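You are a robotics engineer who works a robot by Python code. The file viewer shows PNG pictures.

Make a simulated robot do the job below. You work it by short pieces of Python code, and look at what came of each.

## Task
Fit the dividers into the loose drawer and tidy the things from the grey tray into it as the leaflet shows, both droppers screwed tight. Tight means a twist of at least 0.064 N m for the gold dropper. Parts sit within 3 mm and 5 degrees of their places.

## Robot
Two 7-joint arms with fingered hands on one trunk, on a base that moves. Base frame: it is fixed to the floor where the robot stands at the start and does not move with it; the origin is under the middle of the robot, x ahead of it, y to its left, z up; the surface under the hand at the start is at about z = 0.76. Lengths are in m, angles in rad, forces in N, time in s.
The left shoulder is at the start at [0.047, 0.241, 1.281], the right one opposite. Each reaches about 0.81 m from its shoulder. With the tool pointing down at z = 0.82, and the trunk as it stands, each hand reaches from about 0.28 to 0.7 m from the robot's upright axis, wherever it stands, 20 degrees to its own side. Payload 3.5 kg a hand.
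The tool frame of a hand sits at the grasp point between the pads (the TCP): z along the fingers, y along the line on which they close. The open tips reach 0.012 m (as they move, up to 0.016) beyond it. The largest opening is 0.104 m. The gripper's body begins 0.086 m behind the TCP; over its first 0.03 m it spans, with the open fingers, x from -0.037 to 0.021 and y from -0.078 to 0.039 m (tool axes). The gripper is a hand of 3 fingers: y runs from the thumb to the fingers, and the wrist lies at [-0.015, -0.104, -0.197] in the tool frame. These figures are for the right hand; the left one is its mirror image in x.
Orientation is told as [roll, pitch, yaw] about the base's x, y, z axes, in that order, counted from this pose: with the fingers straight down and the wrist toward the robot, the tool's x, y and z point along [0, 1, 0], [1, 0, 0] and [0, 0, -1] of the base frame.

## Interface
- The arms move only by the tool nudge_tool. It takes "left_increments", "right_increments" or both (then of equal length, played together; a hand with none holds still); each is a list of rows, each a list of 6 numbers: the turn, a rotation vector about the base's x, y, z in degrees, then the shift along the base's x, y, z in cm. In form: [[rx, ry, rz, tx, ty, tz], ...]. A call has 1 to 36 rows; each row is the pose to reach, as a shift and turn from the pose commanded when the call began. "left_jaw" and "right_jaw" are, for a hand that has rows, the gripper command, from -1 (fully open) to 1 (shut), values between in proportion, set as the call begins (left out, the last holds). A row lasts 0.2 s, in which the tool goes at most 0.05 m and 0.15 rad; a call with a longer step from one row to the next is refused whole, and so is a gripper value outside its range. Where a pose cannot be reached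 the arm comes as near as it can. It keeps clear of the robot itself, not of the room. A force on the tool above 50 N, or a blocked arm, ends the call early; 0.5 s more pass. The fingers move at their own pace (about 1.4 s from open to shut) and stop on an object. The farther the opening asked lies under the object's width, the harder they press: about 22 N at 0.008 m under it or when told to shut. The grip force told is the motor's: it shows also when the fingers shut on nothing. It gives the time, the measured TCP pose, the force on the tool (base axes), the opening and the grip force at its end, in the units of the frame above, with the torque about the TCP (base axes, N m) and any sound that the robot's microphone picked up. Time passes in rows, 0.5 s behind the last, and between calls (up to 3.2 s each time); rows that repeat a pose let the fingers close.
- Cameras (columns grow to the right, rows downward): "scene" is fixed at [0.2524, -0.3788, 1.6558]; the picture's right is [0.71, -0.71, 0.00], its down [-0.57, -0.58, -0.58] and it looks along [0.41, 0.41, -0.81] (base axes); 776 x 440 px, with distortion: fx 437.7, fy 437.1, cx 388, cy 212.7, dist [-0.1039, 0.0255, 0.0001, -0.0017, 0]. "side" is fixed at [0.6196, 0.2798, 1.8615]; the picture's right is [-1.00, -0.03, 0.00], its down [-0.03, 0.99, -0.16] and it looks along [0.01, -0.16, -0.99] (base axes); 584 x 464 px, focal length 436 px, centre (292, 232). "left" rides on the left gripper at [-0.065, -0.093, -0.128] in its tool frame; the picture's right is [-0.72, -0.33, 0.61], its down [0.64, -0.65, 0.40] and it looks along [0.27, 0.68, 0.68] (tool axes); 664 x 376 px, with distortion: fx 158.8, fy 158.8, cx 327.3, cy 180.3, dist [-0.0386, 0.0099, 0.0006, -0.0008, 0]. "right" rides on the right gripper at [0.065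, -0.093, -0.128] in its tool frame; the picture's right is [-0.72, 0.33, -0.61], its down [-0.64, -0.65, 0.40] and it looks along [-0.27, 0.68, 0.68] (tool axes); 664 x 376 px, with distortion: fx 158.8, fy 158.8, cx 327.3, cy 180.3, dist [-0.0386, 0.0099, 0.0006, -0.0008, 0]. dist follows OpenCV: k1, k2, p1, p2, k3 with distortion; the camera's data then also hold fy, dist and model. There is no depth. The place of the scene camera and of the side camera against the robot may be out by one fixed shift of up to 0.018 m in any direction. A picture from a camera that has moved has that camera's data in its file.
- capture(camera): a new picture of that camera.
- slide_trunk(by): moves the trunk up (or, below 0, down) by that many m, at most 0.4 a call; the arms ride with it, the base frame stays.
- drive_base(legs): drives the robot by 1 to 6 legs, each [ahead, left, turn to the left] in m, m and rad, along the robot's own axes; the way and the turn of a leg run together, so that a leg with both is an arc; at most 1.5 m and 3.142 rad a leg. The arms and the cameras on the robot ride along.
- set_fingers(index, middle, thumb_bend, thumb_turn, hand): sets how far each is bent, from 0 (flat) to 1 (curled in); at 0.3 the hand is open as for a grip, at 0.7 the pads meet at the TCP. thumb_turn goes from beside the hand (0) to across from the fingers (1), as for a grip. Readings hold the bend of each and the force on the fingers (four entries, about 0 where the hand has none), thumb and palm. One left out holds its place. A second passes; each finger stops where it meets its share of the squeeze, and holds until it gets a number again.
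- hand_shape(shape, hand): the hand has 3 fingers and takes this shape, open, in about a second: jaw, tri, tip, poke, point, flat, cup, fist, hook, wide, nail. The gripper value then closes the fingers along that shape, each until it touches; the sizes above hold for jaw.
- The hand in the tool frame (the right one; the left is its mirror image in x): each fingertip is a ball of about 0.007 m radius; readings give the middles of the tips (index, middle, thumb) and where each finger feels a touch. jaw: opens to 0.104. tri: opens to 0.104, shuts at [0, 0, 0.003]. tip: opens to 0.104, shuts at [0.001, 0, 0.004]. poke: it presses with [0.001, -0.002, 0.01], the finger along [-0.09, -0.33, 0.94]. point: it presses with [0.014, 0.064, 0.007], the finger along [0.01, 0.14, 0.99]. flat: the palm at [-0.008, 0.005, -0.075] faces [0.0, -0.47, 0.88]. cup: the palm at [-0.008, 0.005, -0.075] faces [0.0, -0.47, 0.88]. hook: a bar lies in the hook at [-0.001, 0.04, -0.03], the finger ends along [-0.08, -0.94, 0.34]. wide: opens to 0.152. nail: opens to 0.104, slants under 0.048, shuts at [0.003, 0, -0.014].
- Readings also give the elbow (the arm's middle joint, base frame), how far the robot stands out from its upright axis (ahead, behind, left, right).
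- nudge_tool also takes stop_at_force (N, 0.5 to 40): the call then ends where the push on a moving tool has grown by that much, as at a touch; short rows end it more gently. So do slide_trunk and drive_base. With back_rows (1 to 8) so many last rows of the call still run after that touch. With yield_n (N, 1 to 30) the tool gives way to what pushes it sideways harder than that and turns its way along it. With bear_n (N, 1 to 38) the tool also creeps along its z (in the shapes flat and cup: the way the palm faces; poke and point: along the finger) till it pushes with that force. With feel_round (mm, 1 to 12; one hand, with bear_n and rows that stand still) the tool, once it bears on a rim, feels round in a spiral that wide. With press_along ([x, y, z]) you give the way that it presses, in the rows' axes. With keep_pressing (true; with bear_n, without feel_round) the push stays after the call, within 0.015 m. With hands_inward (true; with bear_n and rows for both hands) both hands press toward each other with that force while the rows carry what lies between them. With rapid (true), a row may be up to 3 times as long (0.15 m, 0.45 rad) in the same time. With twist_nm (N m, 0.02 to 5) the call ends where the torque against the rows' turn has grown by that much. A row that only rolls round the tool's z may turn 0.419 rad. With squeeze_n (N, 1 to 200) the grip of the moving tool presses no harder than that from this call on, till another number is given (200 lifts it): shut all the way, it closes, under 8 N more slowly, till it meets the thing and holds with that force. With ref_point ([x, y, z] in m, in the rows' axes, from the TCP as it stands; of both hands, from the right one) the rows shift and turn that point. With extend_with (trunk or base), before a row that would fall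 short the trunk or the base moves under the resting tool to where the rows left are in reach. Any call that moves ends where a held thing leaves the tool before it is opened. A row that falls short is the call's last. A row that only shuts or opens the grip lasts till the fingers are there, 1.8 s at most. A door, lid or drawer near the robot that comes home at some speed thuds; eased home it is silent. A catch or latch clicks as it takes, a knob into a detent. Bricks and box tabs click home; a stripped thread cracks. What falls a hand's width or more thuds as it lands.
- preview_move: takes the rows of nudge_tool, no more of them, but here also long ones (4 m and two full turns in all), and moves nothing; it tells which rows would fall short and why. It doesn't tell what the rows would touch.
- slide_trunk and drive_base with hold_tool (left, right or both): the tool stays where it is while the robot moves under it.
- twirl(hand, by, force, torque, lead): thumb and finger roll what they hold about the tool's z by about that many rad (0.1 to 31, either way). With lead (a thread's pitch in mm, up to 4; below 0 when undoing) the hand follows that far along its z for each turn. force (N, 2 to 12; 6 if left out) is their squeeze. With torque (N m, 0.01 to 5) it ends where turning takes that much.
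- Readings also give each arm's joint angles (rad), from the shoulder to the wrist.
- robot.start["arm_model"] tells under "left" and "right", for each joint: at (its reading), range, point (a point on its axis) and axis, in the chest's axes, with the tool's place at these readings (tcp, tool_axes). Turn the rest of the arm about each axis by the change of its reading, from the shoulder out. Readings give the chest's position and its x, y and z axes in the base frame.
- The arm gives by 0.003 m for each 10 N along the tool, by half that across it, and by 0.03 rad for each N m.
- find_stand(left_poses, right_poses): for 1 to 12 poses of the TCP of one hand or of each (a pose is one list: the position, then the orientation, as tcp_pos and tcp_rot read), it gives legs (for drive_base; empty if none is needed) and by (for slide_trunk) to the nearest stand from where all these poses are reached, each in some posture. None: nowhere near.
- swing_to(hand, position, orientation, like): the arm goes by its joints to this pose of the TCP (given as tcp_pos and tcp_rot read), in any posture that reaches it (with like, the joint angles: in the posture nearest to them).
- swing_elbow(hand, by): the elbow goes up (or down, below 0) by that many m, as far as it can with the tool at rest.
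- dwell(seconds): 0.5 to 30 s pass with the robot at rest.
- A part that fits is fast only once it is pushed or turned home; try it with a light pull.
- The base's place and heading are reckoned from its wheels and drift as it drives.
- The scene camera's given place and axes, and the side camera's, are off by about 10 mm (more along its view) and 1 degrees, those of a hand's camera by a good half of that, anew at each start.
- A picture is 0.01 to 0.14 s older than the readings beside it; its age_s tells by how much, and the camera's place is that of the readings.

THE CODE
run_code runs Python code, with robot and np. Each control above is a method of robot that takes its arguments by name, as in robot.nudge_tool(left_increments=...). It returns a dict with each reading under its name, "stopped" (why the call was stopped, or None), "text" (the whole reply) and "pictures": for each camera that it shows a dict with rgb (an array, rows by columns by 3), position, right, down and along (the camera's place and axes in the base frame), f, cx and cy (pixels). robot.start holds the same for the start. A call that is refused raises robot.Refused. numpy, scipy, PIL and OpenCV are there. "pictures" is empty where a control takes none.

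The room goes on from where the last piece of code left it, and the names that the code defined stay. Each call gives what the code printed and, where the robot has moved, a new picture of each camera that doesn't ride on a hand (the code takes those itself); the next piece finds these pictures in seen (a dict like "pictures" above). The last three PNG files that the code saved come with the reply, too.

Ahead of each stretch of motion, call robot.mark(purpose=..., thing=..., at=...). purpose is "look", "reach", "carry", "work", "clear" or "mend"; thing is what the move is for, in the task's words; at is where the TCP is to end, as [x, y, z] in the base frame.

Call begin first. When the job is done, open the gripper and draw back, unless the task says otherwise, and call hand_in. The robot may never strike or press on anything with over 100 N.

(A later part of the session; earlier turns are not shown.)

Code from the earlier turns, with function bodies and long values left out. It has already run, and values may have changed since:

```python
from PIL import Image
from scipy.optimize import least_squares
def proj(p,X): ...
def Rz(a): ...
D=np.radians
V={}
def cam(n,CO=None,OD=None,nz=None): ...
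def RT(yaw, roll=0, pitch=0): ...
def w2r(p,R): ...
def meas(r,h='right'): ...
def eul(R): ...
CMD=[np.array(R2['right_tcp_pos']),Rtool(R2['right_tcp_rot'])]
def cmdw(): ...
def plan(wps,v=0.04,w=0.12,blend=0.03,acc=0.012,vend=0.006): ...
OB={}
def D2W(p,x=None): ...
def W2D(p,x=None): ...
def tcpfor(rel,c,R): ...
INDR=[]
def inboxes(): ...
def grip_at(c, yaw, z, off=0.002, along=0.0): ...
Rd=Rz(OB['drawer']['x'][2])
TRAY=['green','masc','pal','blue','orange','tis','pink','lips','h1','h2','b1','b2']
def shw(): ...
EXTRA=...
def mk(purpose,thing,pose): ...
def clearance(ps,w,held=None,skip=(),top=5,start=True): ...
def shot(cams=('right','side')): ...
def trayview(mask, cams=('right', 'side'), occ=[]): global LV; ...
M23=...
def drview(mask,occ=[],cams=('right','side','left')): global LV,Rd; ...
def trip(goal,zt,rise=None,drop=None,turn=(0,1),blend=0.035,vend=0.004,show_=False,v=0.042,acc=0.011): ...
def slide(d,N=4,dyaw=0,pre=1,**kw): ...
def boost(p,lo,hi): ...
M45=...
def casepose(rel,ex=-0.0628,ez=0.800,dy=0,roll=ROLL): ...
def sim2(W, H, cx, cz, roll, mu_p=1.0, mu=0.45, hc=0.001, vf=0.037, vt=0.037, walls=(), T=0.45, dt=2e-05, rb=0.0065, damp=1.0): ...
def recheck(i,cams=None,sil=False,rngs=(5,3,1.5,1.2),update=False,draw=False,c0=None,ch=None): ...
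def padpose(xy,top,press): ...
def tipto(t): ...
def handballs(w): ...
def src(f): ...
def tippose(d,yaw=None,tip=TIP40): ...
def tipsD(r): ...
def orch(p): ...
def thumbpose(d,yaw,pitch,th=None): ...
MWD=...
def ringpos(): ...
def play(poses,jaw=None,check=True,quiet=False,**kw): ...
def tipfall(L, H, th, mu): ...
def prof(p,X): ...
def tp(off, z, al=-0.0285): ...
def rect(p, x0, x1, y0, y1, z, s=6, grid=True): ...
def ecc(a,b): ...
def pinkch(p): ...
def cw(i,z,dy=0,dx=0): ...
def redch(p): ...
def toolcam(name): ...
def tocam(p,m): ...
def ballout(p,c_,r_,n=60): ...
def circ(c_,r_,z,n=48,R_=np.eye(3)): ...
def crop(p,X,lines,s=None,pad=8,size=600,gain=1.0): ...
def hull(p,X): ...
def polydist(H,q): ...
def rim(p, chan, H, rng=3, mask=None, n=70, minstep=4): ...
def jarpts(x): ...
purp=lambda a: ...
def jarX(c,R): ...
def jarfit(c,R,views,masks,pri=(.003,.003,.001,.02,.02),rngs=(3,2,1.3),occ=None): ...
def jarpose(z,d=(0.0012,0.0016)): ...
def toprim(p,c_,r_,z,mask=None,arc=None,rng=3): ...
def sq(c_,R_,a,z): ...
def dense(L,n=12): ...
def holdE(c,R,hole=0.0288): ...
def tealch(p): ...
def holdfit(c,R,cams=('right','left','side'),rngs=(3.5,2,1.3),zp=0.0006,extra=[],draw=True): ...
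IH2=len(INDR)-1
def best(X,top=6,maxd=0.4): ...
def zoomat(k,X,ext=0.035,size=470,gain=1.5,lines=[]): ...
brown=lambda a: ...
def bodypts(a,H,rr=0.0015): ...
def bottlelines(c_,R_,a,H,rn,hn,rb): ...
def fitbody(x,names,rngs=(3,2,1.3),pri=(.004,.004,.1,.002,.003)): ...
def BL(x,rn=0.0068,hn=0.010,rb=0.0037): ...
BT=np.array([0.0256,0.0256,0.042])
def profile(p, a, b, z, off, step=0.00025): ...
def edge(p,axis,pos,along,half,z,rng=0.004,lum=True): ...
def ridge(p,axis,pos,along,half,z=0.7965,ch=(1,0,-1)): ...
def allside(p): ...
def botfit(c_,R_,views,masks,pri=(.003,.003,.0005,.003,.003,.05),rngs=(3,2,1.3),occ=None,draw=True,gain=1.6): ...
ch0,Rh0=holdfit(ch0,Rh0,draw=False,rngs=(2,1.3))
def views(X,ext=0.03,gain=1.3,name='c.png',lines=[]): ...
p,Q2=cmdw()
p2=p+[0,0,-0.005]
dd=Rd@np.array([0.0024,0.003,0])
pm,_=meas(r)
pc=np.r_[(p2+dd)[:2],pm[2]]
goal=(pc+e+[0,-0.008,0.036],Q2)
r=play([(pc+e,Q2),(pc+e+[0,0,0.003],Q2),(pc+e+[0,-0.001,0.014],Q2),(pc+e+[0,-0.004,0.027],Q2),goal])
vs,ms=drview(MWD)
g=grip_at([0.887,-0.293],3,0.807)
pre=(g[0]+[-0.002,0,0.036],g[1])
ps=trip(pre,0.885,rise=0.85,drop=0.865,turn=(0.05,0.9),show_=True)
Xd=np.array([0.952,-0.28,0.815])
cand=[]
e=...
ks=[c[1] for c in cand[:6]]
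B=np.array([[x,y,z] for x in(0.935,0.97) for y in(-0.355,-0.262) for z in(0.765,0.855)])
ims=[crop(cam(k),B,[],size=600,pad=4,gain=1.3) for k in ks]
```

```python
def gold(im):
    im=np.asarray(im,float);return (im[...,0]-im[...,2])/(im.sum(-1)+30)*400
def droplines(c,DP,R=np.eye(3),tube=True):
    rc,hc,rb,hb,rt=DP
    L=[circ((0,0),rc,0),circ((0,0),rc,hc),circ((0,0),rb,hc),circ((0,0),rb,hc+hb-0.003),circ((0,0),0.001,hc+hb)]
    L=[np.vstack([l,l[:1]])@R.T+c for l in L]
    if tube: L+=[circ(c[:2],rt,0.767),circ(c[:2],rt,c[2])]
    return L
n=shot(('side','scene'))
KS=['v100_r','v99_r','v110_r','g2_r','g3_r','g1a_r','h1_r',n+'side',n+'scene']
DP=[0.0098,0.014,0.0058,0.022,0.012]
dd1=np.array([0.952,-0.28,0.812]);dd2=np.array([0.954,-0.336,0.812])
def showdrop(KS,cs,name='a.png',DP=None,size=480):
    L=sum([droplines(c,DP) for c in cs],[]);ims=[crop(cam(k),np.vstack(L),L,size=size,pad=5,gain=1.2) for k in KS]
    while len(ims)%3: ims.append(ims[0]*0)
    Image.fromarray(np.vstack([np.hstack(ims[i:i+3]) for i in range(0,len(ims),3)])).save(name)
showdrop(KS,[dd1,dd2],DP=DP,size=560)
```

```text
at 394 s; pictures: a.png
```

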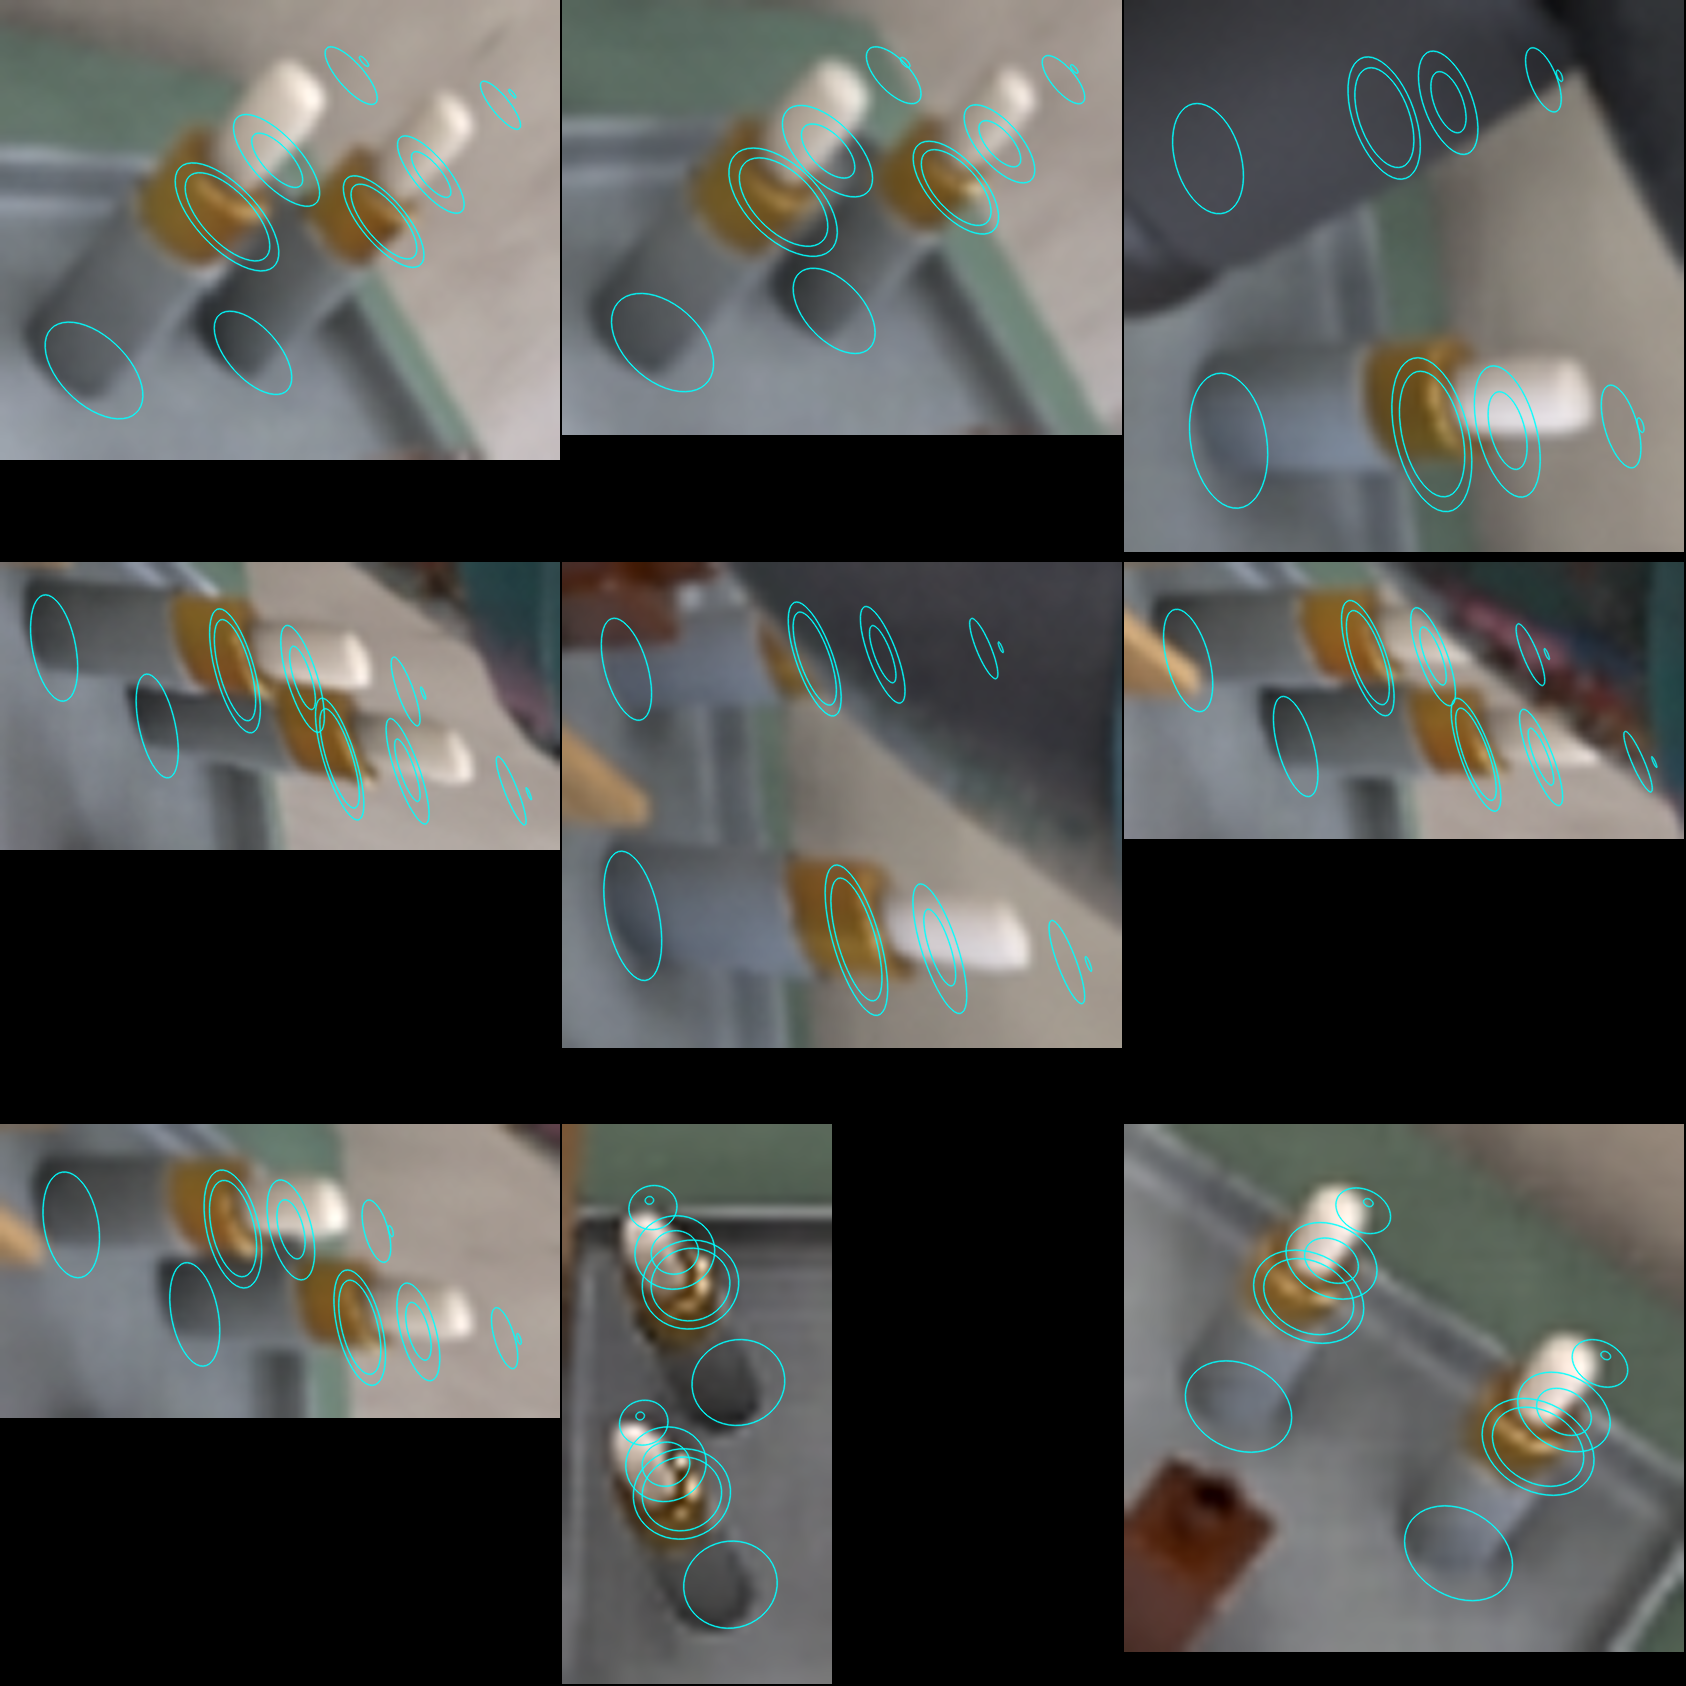

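```python
gold=lambda a:(a[...,0]-a[...,2])*1.0
white=lambda a:a[...,2]*1.0
def colpts(DP): return np.vstack([circ((0,0),DP[0],0),circ((0,0),DP[0],DP[1])])
def bulbpts(DP):
    rc,hc,rb,hb=DP[:4];e=0.003
    return np.vstack([circ((0,0),rb,hc)]+[circ((0,0),rb-e+e*np.cos(t),hc+hb-e+e*np.sin(t)) for t in np.linspace(0,np.pi/2,4)])
def dropobs(p,c,R,DP,rng,mask=None):
    Hc=hull(p,colpts(DP)@R.T+c);Hb=hull(p,bulbpts(DP)@R.T+c)
    qc=rim(p,gold,Hc,rng,mask=mask,minstep=6,n=40);qb=rim(p,white,Hb,rng,mask=mask,minstep=6,n=40)
    if len(qc): qc=qc[polydist(Hb,qc)>1.0]
    if len(qb): qb=qb[polydist(Hc,qb)>1.0]
    return qc,qb
def fitdrops(use,cs,DP,rngs=(3,2,1.3),free=True):
    x0=np.r_[np.concatenate(cs),DP[:4]];x=x0.copy();nd=len(cs);I=np.eye(3)
    for rng in rngs:
        O=[]
        for k,ids in use.items():
            p=cam(k)
            for i in ids: O.append((p,i)+dropobs(p,x[3*i:3*i+3],I,x[3*nd:],rng)+(k,))
        def f(x,parts=False):
            e=[];dp=x[3*nd:]
            for p,i,qc,qb,k in O:
                c=x[3*i:3*i+3];ee=[]
                if len(qc): ee.append(polydist(hull(p,colpts(dp)+c),qc))
                if len(qb): ee.append(polydist(hull(p,bulbpts(dp)+c),qb))
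                e.append(np.concatenate(ee) if ee else np.zeros(0))
            if parts: return [(o[4],o[1],len(v),round(float(np.median(np.abs(v))),2)) for o,v in zip(O,e) if len(v)]
            e=np.concatenate(e)/0.5;return np.r_[np.sign(e)*np.sqrt(np.log1p(e*e)),(x-x0)[3*nd:]/(0.003 if free else 1e-5)]
        x=least_squares(f,x,x_scale=0.001).x
    print(f(x,True));print((x*1000).round(1));return [x[3*i:3*i+3] for i in range(nd)],list(x[3*nd:])+[DP[4]]
use={'v100_r':[0,1],'v99_r':[0,1],'v110_r':[1],'g2_r':[0,1],'g3_r':[1],'h1_r':[0,1],n+'side':[0,1],n+'scene':[0,1]}
(dd1,dd2),DP=fitdrops(use,[np.array([0.956,-0.277,0.805]),np.array([0.958,-0.333,0.805])],[0.0095,0.014,0.0058,0.021,0.0105])
showdrop(KS,[dd1,dd2],DP=DP,size=560)
```

```text
[('v100_r', 0, 58, 0.19), ('v100_r', 1, 48, 0.22), ('v99_r', 0, 55, 0.27), ('v99_r', 1, 48, 0.18), ('v110_r', 1, 56, 0.58), ('g2_r', 0, 49, 0.24), ('g2_r', 1, 44, 0.36), ('g3_r', 1, 46, 0.37), ('h1_r', 0, 53, 0.28), ('h1_r', 1, 48, 0.23), ('v151_side', 0, 44, 0.68), ('v151_side', 1, 45, 0.58), ('v151_scene', 0, 48, 0.16), ('v151_scene', 1, 48, 0.1)]
[ 955.3 -275.7  805.   957.4 -331.1  804.3    9.2   13.9    5.7   20.5]
at 394 s; pictures: a.png
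```

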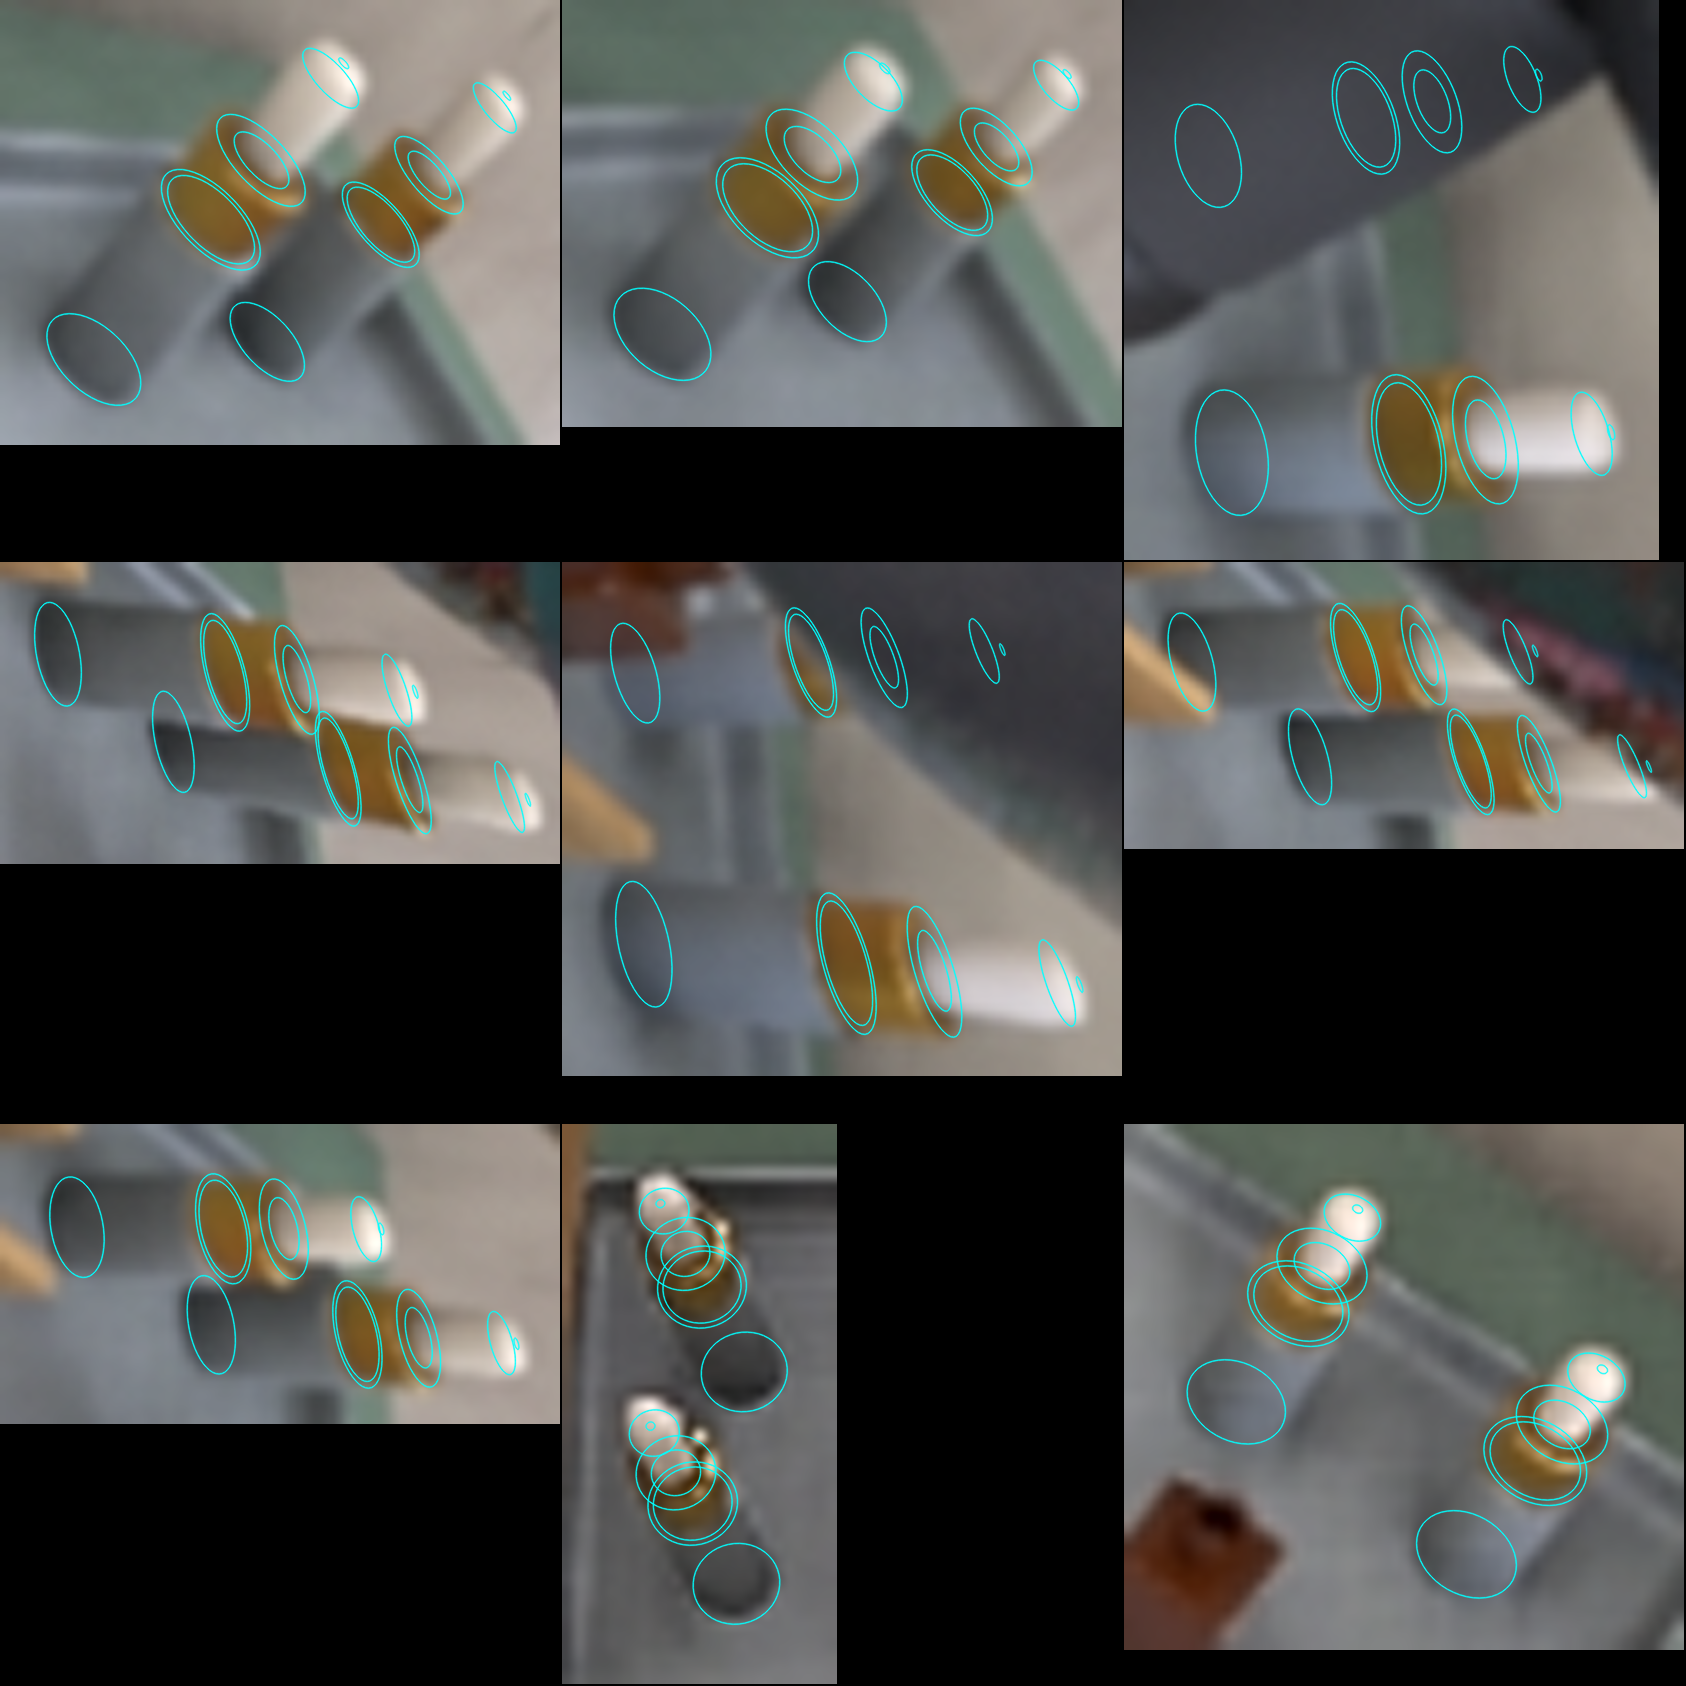

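```python
def setdrop(nm,c):
    EXTRA[nm]=(np.r_[c[:2],0.793],np.eye(3),np.array([0.021,0.021,0.052]));EXTRA[nm+'b']=(np.r_[c[:2],0.83],np.eye(3),np.array([0.012,0.012,0.022]))
setdrop('d1',dd1);setdrop('d2',dd2)
for w in(0.036,0.04):
    for off in (0.002,0.0):
        g=grip_at([0.887,-0.293],3,0.807,off=off);pre=(g[0]+[-0.002,0,0.036],g[1])
        clearance([pre,g],w,top=5,start=False)
L=bottlelines(np.array([0.887,-0.293,0.788]),Rz(D(3)),BT[0],BT[2],0.0067,0.011,0.0035)
Image.fromarray(np.hstack([crop(cam(k),np.vstack(L),L,size=450,pad=6,gain=1.4) for k in['v100_r','v99_r',n+'side',n+'scene']])).save('a.png')
```

```text
clearance [('hand/b1', 3.2, 1), ('hand/d1b', 3.3, 1), ('hand/d1', 7.9, 1), ('hand/n1', 9.3, 1), ('hand/d2', 16.9, 1)]
  clearance [('hand/b1', 4.6, 1), ('hand/d1b', 5.1, 1), ('hand/n1', 9.5, 1), ('hand/d1', 9.6, 1), ('hand/d2', 18.1, 1)]
  clearance [('hand/d1b', 2.5, 1), ('hand/b1', 5.2, 1), ('hand/d1', 6.9, 1), ('hand/n1', 11.2, 1), ('hand/d2', 16.4, 1)]
  clearance [('hand/d1b', 4.2, 1), ('hand/b1', 6.5, 1), ('hand/d1', 8.8, 1), ('hand/n1', 11.4, 1), ('hand/d2', 17.5, 1)]
at 394 s; pictures: a.png
```

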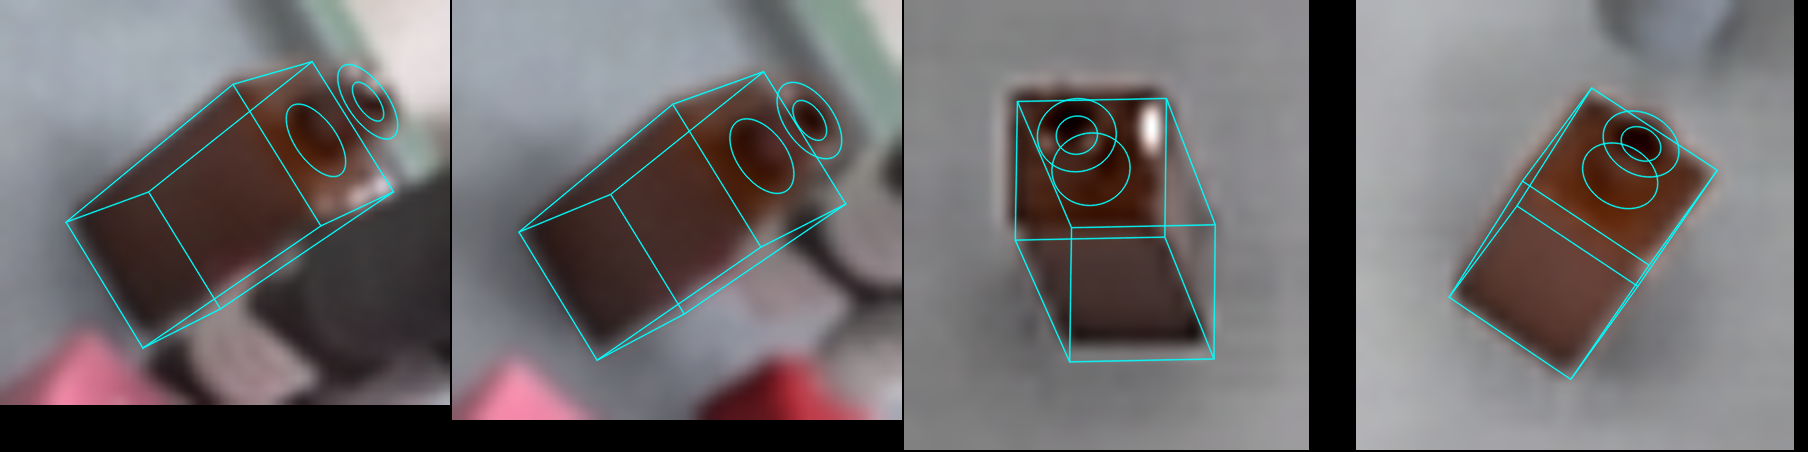

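```python
g=grip_at([0.887,-0.293],3,0.807,off=0.001);pre=(g[0]+[-0.001,0,0.028],g[1])
ps=trip(pre,0.885,rise=0.85,drop=0.865,turn=(0.05,0.9))
clearance(ps,0.038,top=5)
mk('reach','brown bottle',g)
r=play(ps,jaw=0.038)
vs,ms=trayview(M45,cams=('right','side','scene'))
cb,Rb=botfit(np.array([0.887,-0.293,0.788]),Rz(D(3)),{'right':vs['right'],'scene':vs['scene']},{'right':M45|M23},pri=(.003,.003,.0003,.001,.001,.05))
L=sum([droplines(c,DP) for c in(dd1,dd2)],[])+bottlelines(cb,Rb,BT[0],BT[2],0.0067,0.011,0.0035)
Image.fromarray(np.hstack([crop(p_,np.vstack(L),L,size=640,pad=10,gain=1.3) for p_ in vs.values()])).save('b.png')
p_,Q_=meas(r);print([(p_+Q_@np.array(t)).round(4) for t in r['right_fingertips']])
```

```text
dmin 0.262 rows 22 xmax 0.887 every row is in reach
  clearance [('hand/n1', 14.5, 22), ('hand/d1b', 15.7, 22), ('hand/b1', 18.4, 22), ('hand/in3', 19.9, 1), ('hand/in5', 20.6, 1), ('hand/leaflet', 61.7, 9)]
t 398.5 stop None | W [ 0.8868 -0.292   0.8342] rot [ 0.   -0.23  3.26] F [-0.4, 0.2, 0.3]  M [0.0, 0.02, -0.02] w 0.0371 g 0.0
   tips [[0.006, 0.026, 0.0041], [-0.012, 0.0259, 0.004], [0.0006, -0.0266, 0.0031]] ff [0.0, 0.1, 0.0, 0.0, 0.0, 0.1] touch [None, None, None]
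   elbow [0.5501, -0.3699, 1.1812] q [0.93, 1.391, -1.401, 1.299, 1.127, -0.405, 0.684]
   rows 22 err mm [-0.2  0.9 -0.8] deg [ 0.01 -0.23  0.26]
odo [0.14 1.27 3.06] sd [0.61 0.58 0.95] nz [ 0.4  0.1  0.3 -0.   0.7 -0.1] [(8, 0.42)]
  bottle W [ 887.3 -292.6  788. ] [-0.  -0.   1.9] {'right': 29, 'scene': 9}
[array([ 0.9124, -0.2846,  0.8302]), array([ 0.9134, -0.3025,  0.8303]), array([ 0.8602, -0.293 ,  0.831 ])]
at 399 s; pictures: scene, side, a.png, b.png
```

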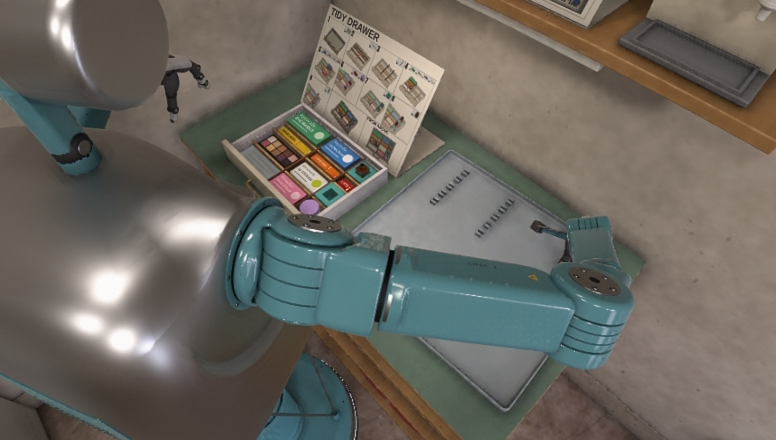

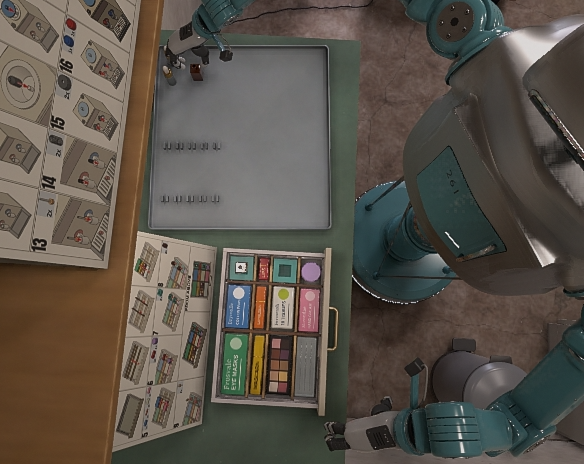

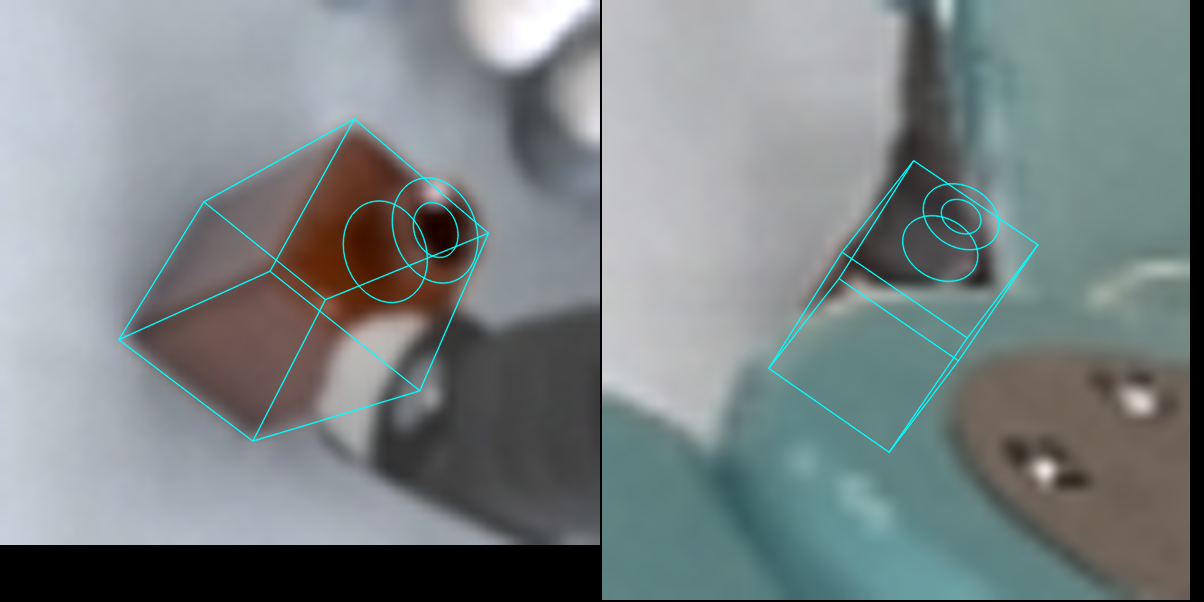

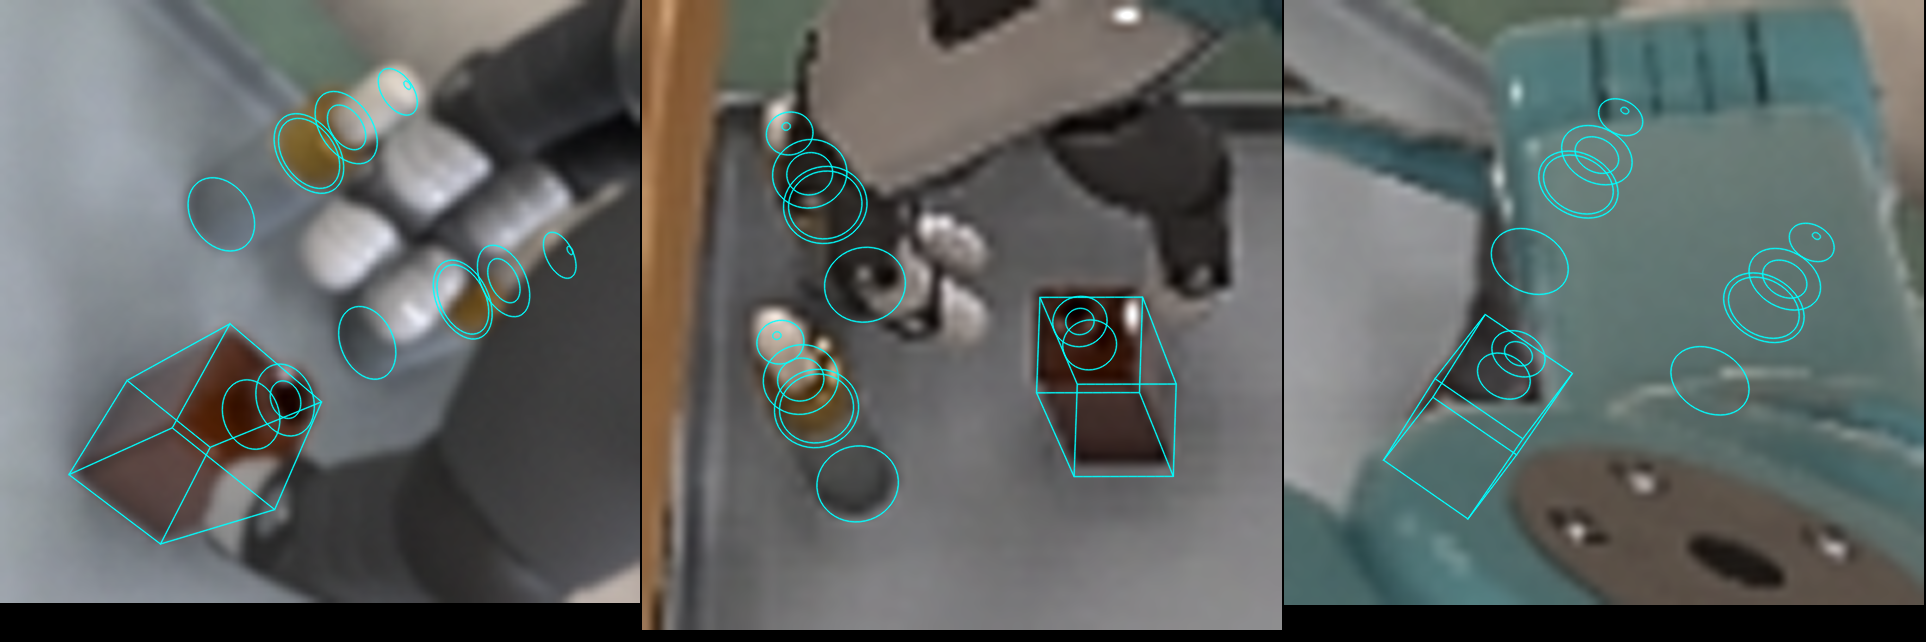

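```python
allside(vs['side']);SIDEFULL=vs['side']
g=(np.array([0.8883,-0.2928,0.8072]),RT(2.3))
ps=plan([g],v=0.012,acc=0.006,vend=0.003);clearance(ps,0.038,top=4)
r=play(ps,stop_at_force=None) if 0 else play(ps)
if not r['stopped']:
    r=play([g],jaw=0.0,squeeze_n=9)
    vs,ms=trayview(M23,cams=('right','side'))
    cb,Rb=botfit(cb,Rb,{'right':vs['right']},{'right':M23},pri=(.002,.002,.0003,.01,.01,.05))
```

```text
green   x   80.5 (w  55.9) y   91.4 (l 139.9)  off  -2.0   0.8   stored off  -1.6   1.1
masc    x   30.0 (w  22.8) y   90.9 (l 132.8)  off  -0.0   0.3   stored off  -0.4   0.2
pal     x  -24.8 (w  52.4) y   89.3 (l 134.5)  off  -2.0  -1.3   stored off   0.2   0.4
clear   x  -83.7 (w  45.0) y   89.5 (l 134.5)  off   2.3  -1.1   stored off   1.3   0.9
blue    x   84.5 (w  52.4) y  -41.5 (l  98.1)  off   2.0   0.1   stored off   0.2  -0.2
orange  x   32.8 (w  21.3) y  -42.2 (l  97.9)  off   2.8  -0.6   stored off   1.2   0.6
tis     x  -22.0 (w  51.1) y  -44.6 (l  97.5)  off   0.8  -3.0   stored off   0.2  -1.9
pink    x  -84.7 (w  45.4) y  -42.3 (l  99.3)  off   1.3  -0.7   stored off  -0.2   0.1
lips    x   29.5 (w  20.6) y -132.9 (l  51.6)  off  -0.5  -0.7   stored off  -0.5  -0.6
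jar     x  -84.3 (w  45.2) y -132.1 (l  43.8)  off   1.7   0.1   stored off  -0.2   1.0
h2      x  -23.8 (w  58.5) y -132.2 (l  55.8)  off  -1.0   0.0   stored off   0.0   0.9
h0      x   81.4 (w  58.5) y -132.3 (l  55.8)  off  -1.1  -0.1   stored off  -0.1   1.0
  clearance [('hand/d1b', 3.5, 4), ('hand/b1', 4.9, 4), ('hand/d1', 8.1, 4), ('hand/n1', 11.0, 4)]
t 399.7 stop None | W [ 0.8891 -0.2916  0.8053] rot [ 0.   -0.23  2.23] F [0.8, 0.4, 0.2]  M [0.02, 0.0, 0.0] w 0.0371 g 0.1
   tips [[0.006, 0.026, 0.0041], [-0.012, 0.0259, 0.004], [0.0006, -0.0266, 0.0031]] ff [0.0, 0.1, 0.1, 0.1, 0.0, 0.1] touch [None, None, None]
   elbow [0.5603, -0.3588, 1.1679] q [0.888, 1.323, -1.407, 1.213, 1.091, -0.361, 0.73]
   rows 4 err mm [ 0.8  1.2 -1.9] deg [ 0.01 -0.23 -0.07]
t 400.8 stop None | W [ 0.8892 -0.2915  0.8055] rot [-0.11 -0.23  2.23] F [0.2, -0.2, 0.3] [0.01, 0.35, 0.08] M [0.03, 0.01, 0.0] w 0.0199 g 8.4
   tips [[0.0059, 0.0149, 0.0054], [-0.0107, 0.0173, 0.0035], [-0.0006, -0.0215, 0.0029]] ff [5.0, 0.7, 0.0, 0.0, 5.7, 0.0] touch [[0.0056, 0.0115, 0.005], [-0.011, 0.0111, 0.0043], [-0.0005, -0.0164, 0.0035]]
   elbow [0.5603, -0.3588, 1.1679] q [0.89, 1.323, -1.407, 1.215, 1.091, -0.361, 0.73]
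   rows 1 err mm [ 0.9  1.3 -1.7] deg [-0.11 -0.23 -0.07]
odo [0.17 1.29 3.09] sd [0.59 0.59 0.94] nz [ 0.5  0.1  0.3 -0.   0.7 -0.2] [(6, 0.28)]
  bottle W [ 886.5 -292.4  788. ] [0.  0.  2.6] {'right': 21}
at 401 s; pictures: scene, side, a.png
```

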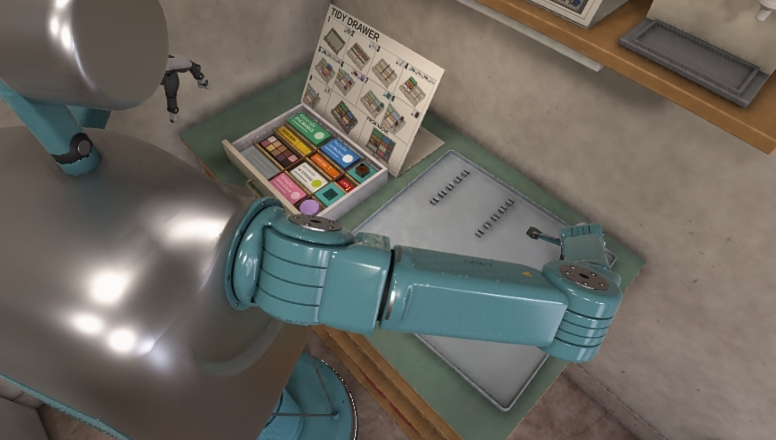

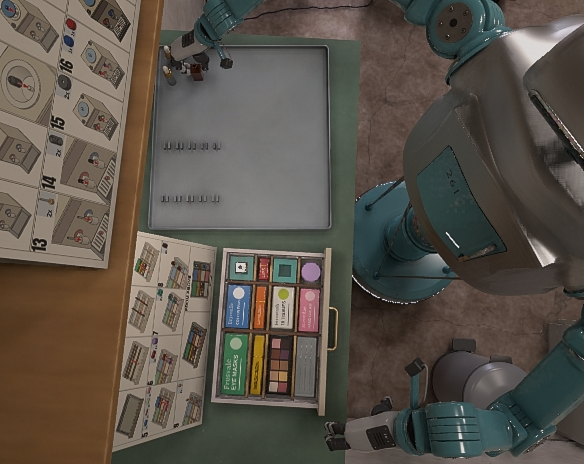

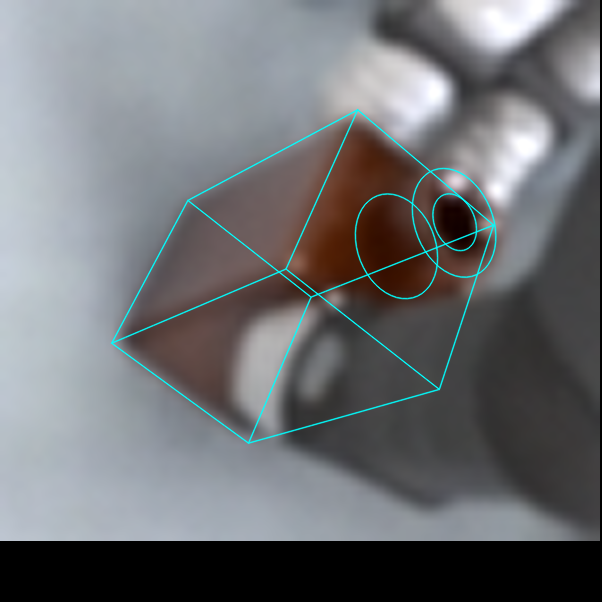

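```python
pm,Qm=meas(r);cb=np.array([0.8868,-0.2924,0.788]);Rb=Rz(D(2.4))
relb=(Qm.T@(cb-pm),Qm.T@Rb);print(relb[0])
TRAY.remove('b1');EXTRA.pop('n1')
c2,R2,_=inboxes()[IH2];print(W2D(c2))
goal=tcpfor(relb,np.r_[c2[:2],0.8285],R2);goal=(goal[0],RT(eul(goal[1])[2]));print(goal[0],eul(goal[1]))
ps=trip(goal,0.89,rise=0.85,drop=0.875,vend=0.003)
clearance(ps,0.022,held=(relb,BT),top=7)
mk('carry','brown bottle',(goal[0]-[0,0,0.033],goal[1]))
r=play(ps)
vs,ms=drview(M23)
pm,Qm=meas(r)
ch2,Rh2=holdfit(c2,R2,cams=('right','left'))
Image.open('a.png').save('b.png')
cb,Rb=botfit(pm+Qm@relb[0],Qm@relb[1],{k:vs[k] for k in('right','left')},ms,pri=(.002,.002,.001,.02,.02,.03))
print(W2D(cb),W2D(pm+Qm@relb[0]),W2D(ch2))
```

```text
[-0.0007 -0.0025  0.0175]
[-0.0228 -0.1313  0.785 ]
[0.6416 0.2186 0.846 ] [ 0.      0.     -1.5929]
  dmin 0.262 rows 19 xmax 0.888 every row is in reach
  clearance [('held/tray', 4.3, 1), ('held/in15', 7.2, 19), ('hand/d1b', 8.0, 1), ('hand/d1', 12.8, 1), ('hand/d2b', 20.0, 1), ('held/in4', 20.1, 19), ('hand/d2', 20.4, 1), ('hand/leaflet', 134.7, 13)]
t 405.0 stop None | W [0.6416 0.2191 0.8455] rot [ 0.06 -0.11 -1.38] F [0.9, 0.2, -0.9]  M [-0.02, -0.01, 0.0] w 0.0199 g 8.6
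   tips [[0.0059, 0.0149, 0.0054], [-0.0111, 0.0156, 0.0032], [0.0008, -0.0215, 0.0028]] ff [8.1, 2.2, 0.1, 0.0, 10.5, 0.0] touch [[0.0054, 0.0116, 0.0054], [-0.0111, 0.011, 0.0031], [0.001, -0.0158, 0.0031]]
   elbow [0.6003, -0.0627, 1.0563] q [1.051, 0.241, -1.478, 1.693, 0.342, -1.78, 1.847]
   rows 19 err mm [ 0.   0.5 -0.5] deg [ 0.05 -0.12  0.21]
  drawer moved mm [ 0.09 -0.02] deg 0.01 cam noise [-0.3  0.3  0.1 -0.1  0.  -0.1 -0.   0.9 -0.5 -0.3 -0.1 -0.4]
  holder {'right': (21, 0.13), 'left': (14, 0.32)}  in drawer: c mm [ -23.3 -131.2  785.3] tilt x,y / yaw [ 0.    0.   -0.78] 
  bottle W [639.  217.5 828.1] [ 0.   0.1 -0.7] {'right': 9, 'left': 1}
[-0.0231 -0.1316  0.8281] [-0.023  -0.1307  0.828 ] [-0.0233 -0.1312  0.7853]
at 405 s; pictures: scene, side, b.png, a.png
```

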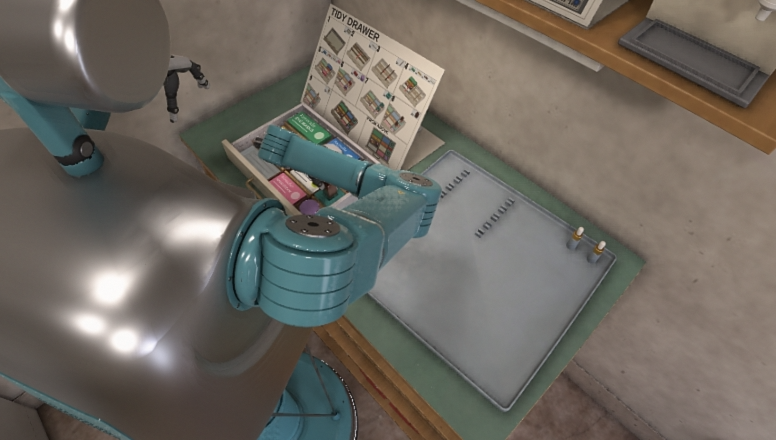

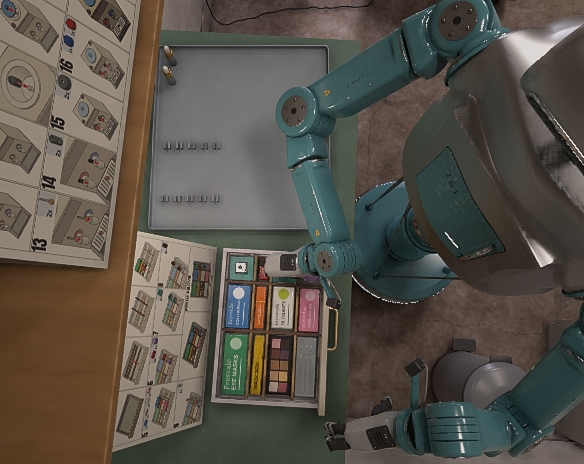

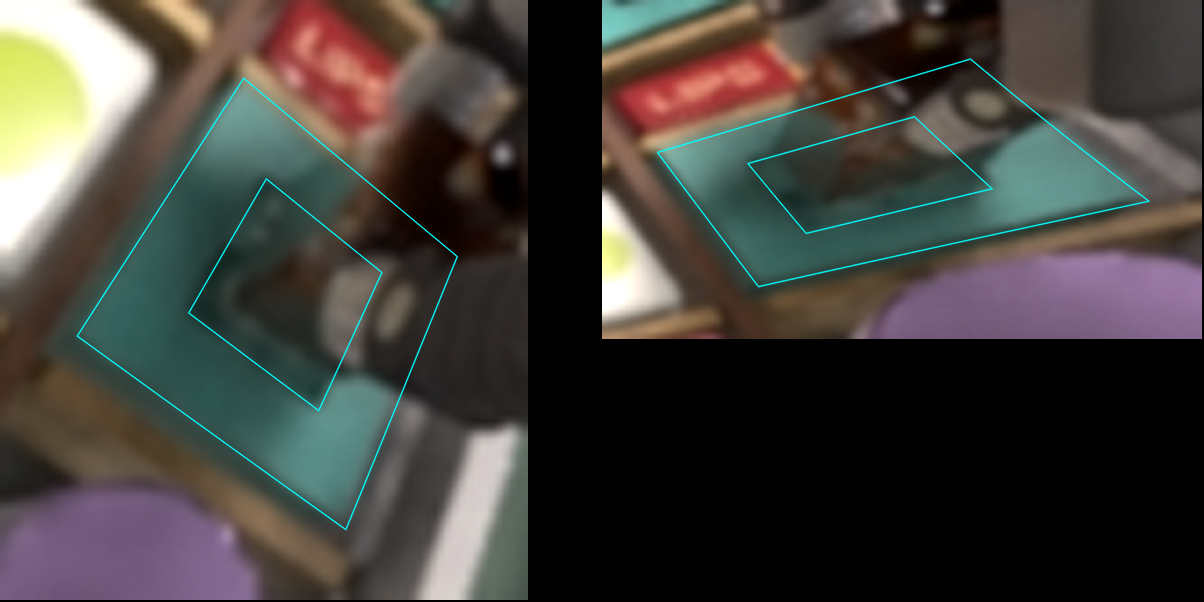

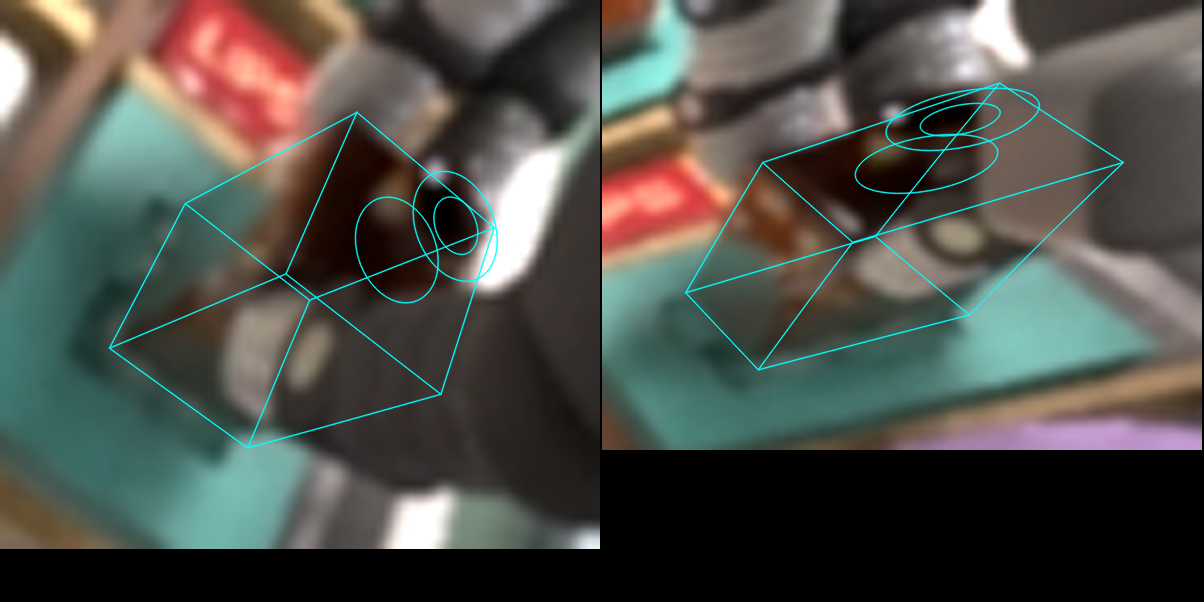

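```python
p,Q=cmdw();p=p+[0,-0.0003,0]
ps=[(np.r_[p[:2],z],Q) for z in [0.843,0.840,0.837,0.833,0.828,0.823,0.818,0.8148,0.8125]]
r=play(ps,stop_at_force=3)
print(tipsD(r))
vs,ms=drview(M23)
views(D2W([-0.023,-0.131,0.805]),gain=1.6)
```

```text
t 407.7 stop stopped in row 9 (right hand): the force on the tool changed by as much as was asked; the commanded pose now lies on the row's line, as far along as the tool got | W [0.6419 0.2189 0.8126] rot [ 0.    0.   -1.67] F [-0.1, -0.3, 1.6]  M [0.0, -0.03, -0.03] w 0.0192 g 9.3
   tips [[0.0064, 0.0152, 0.0035], [-0.0105, 0.0157, 0.0028], [-0.0005, -0.0227, 0.0027]] ff [7.8, 2.3, 0.1, 0.0, 10.5, 0.0] touch [[0.0056, 0.01, 0.004], [-0.0113, 0.0114, 0.0028], [0.0002, -0.0161, 0.0031]]
   elbow [0.5941, -0.0643, 1.0468] q [1.018, 0.227, -1.52, 1.613, 0.309, -1.703, 1.874]
   >> stopped in row 9 (right hand): the force on the tool changed by as much as was asked; the commanded pose now lies on the row's line, as far along as the tool got
   rows 9 err mm [0.3 0.6 0.1] deg [ 0.    0.   -0.08]
[[  -5.  -123.9  809.1]
 [  -4.5 -140.8  809.8]
 [ -42.9 -130.6  809.9]]
  drawer moved mm [-0.01  0.02] deg -0.01 cam noise [-0.6  0.3  0.1 -0.2 -0.2  0.   0.1  0.9 -0.5 -0.3 -0.1 -0.4]
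at 408 s; pictures: scene, side, c.png
```

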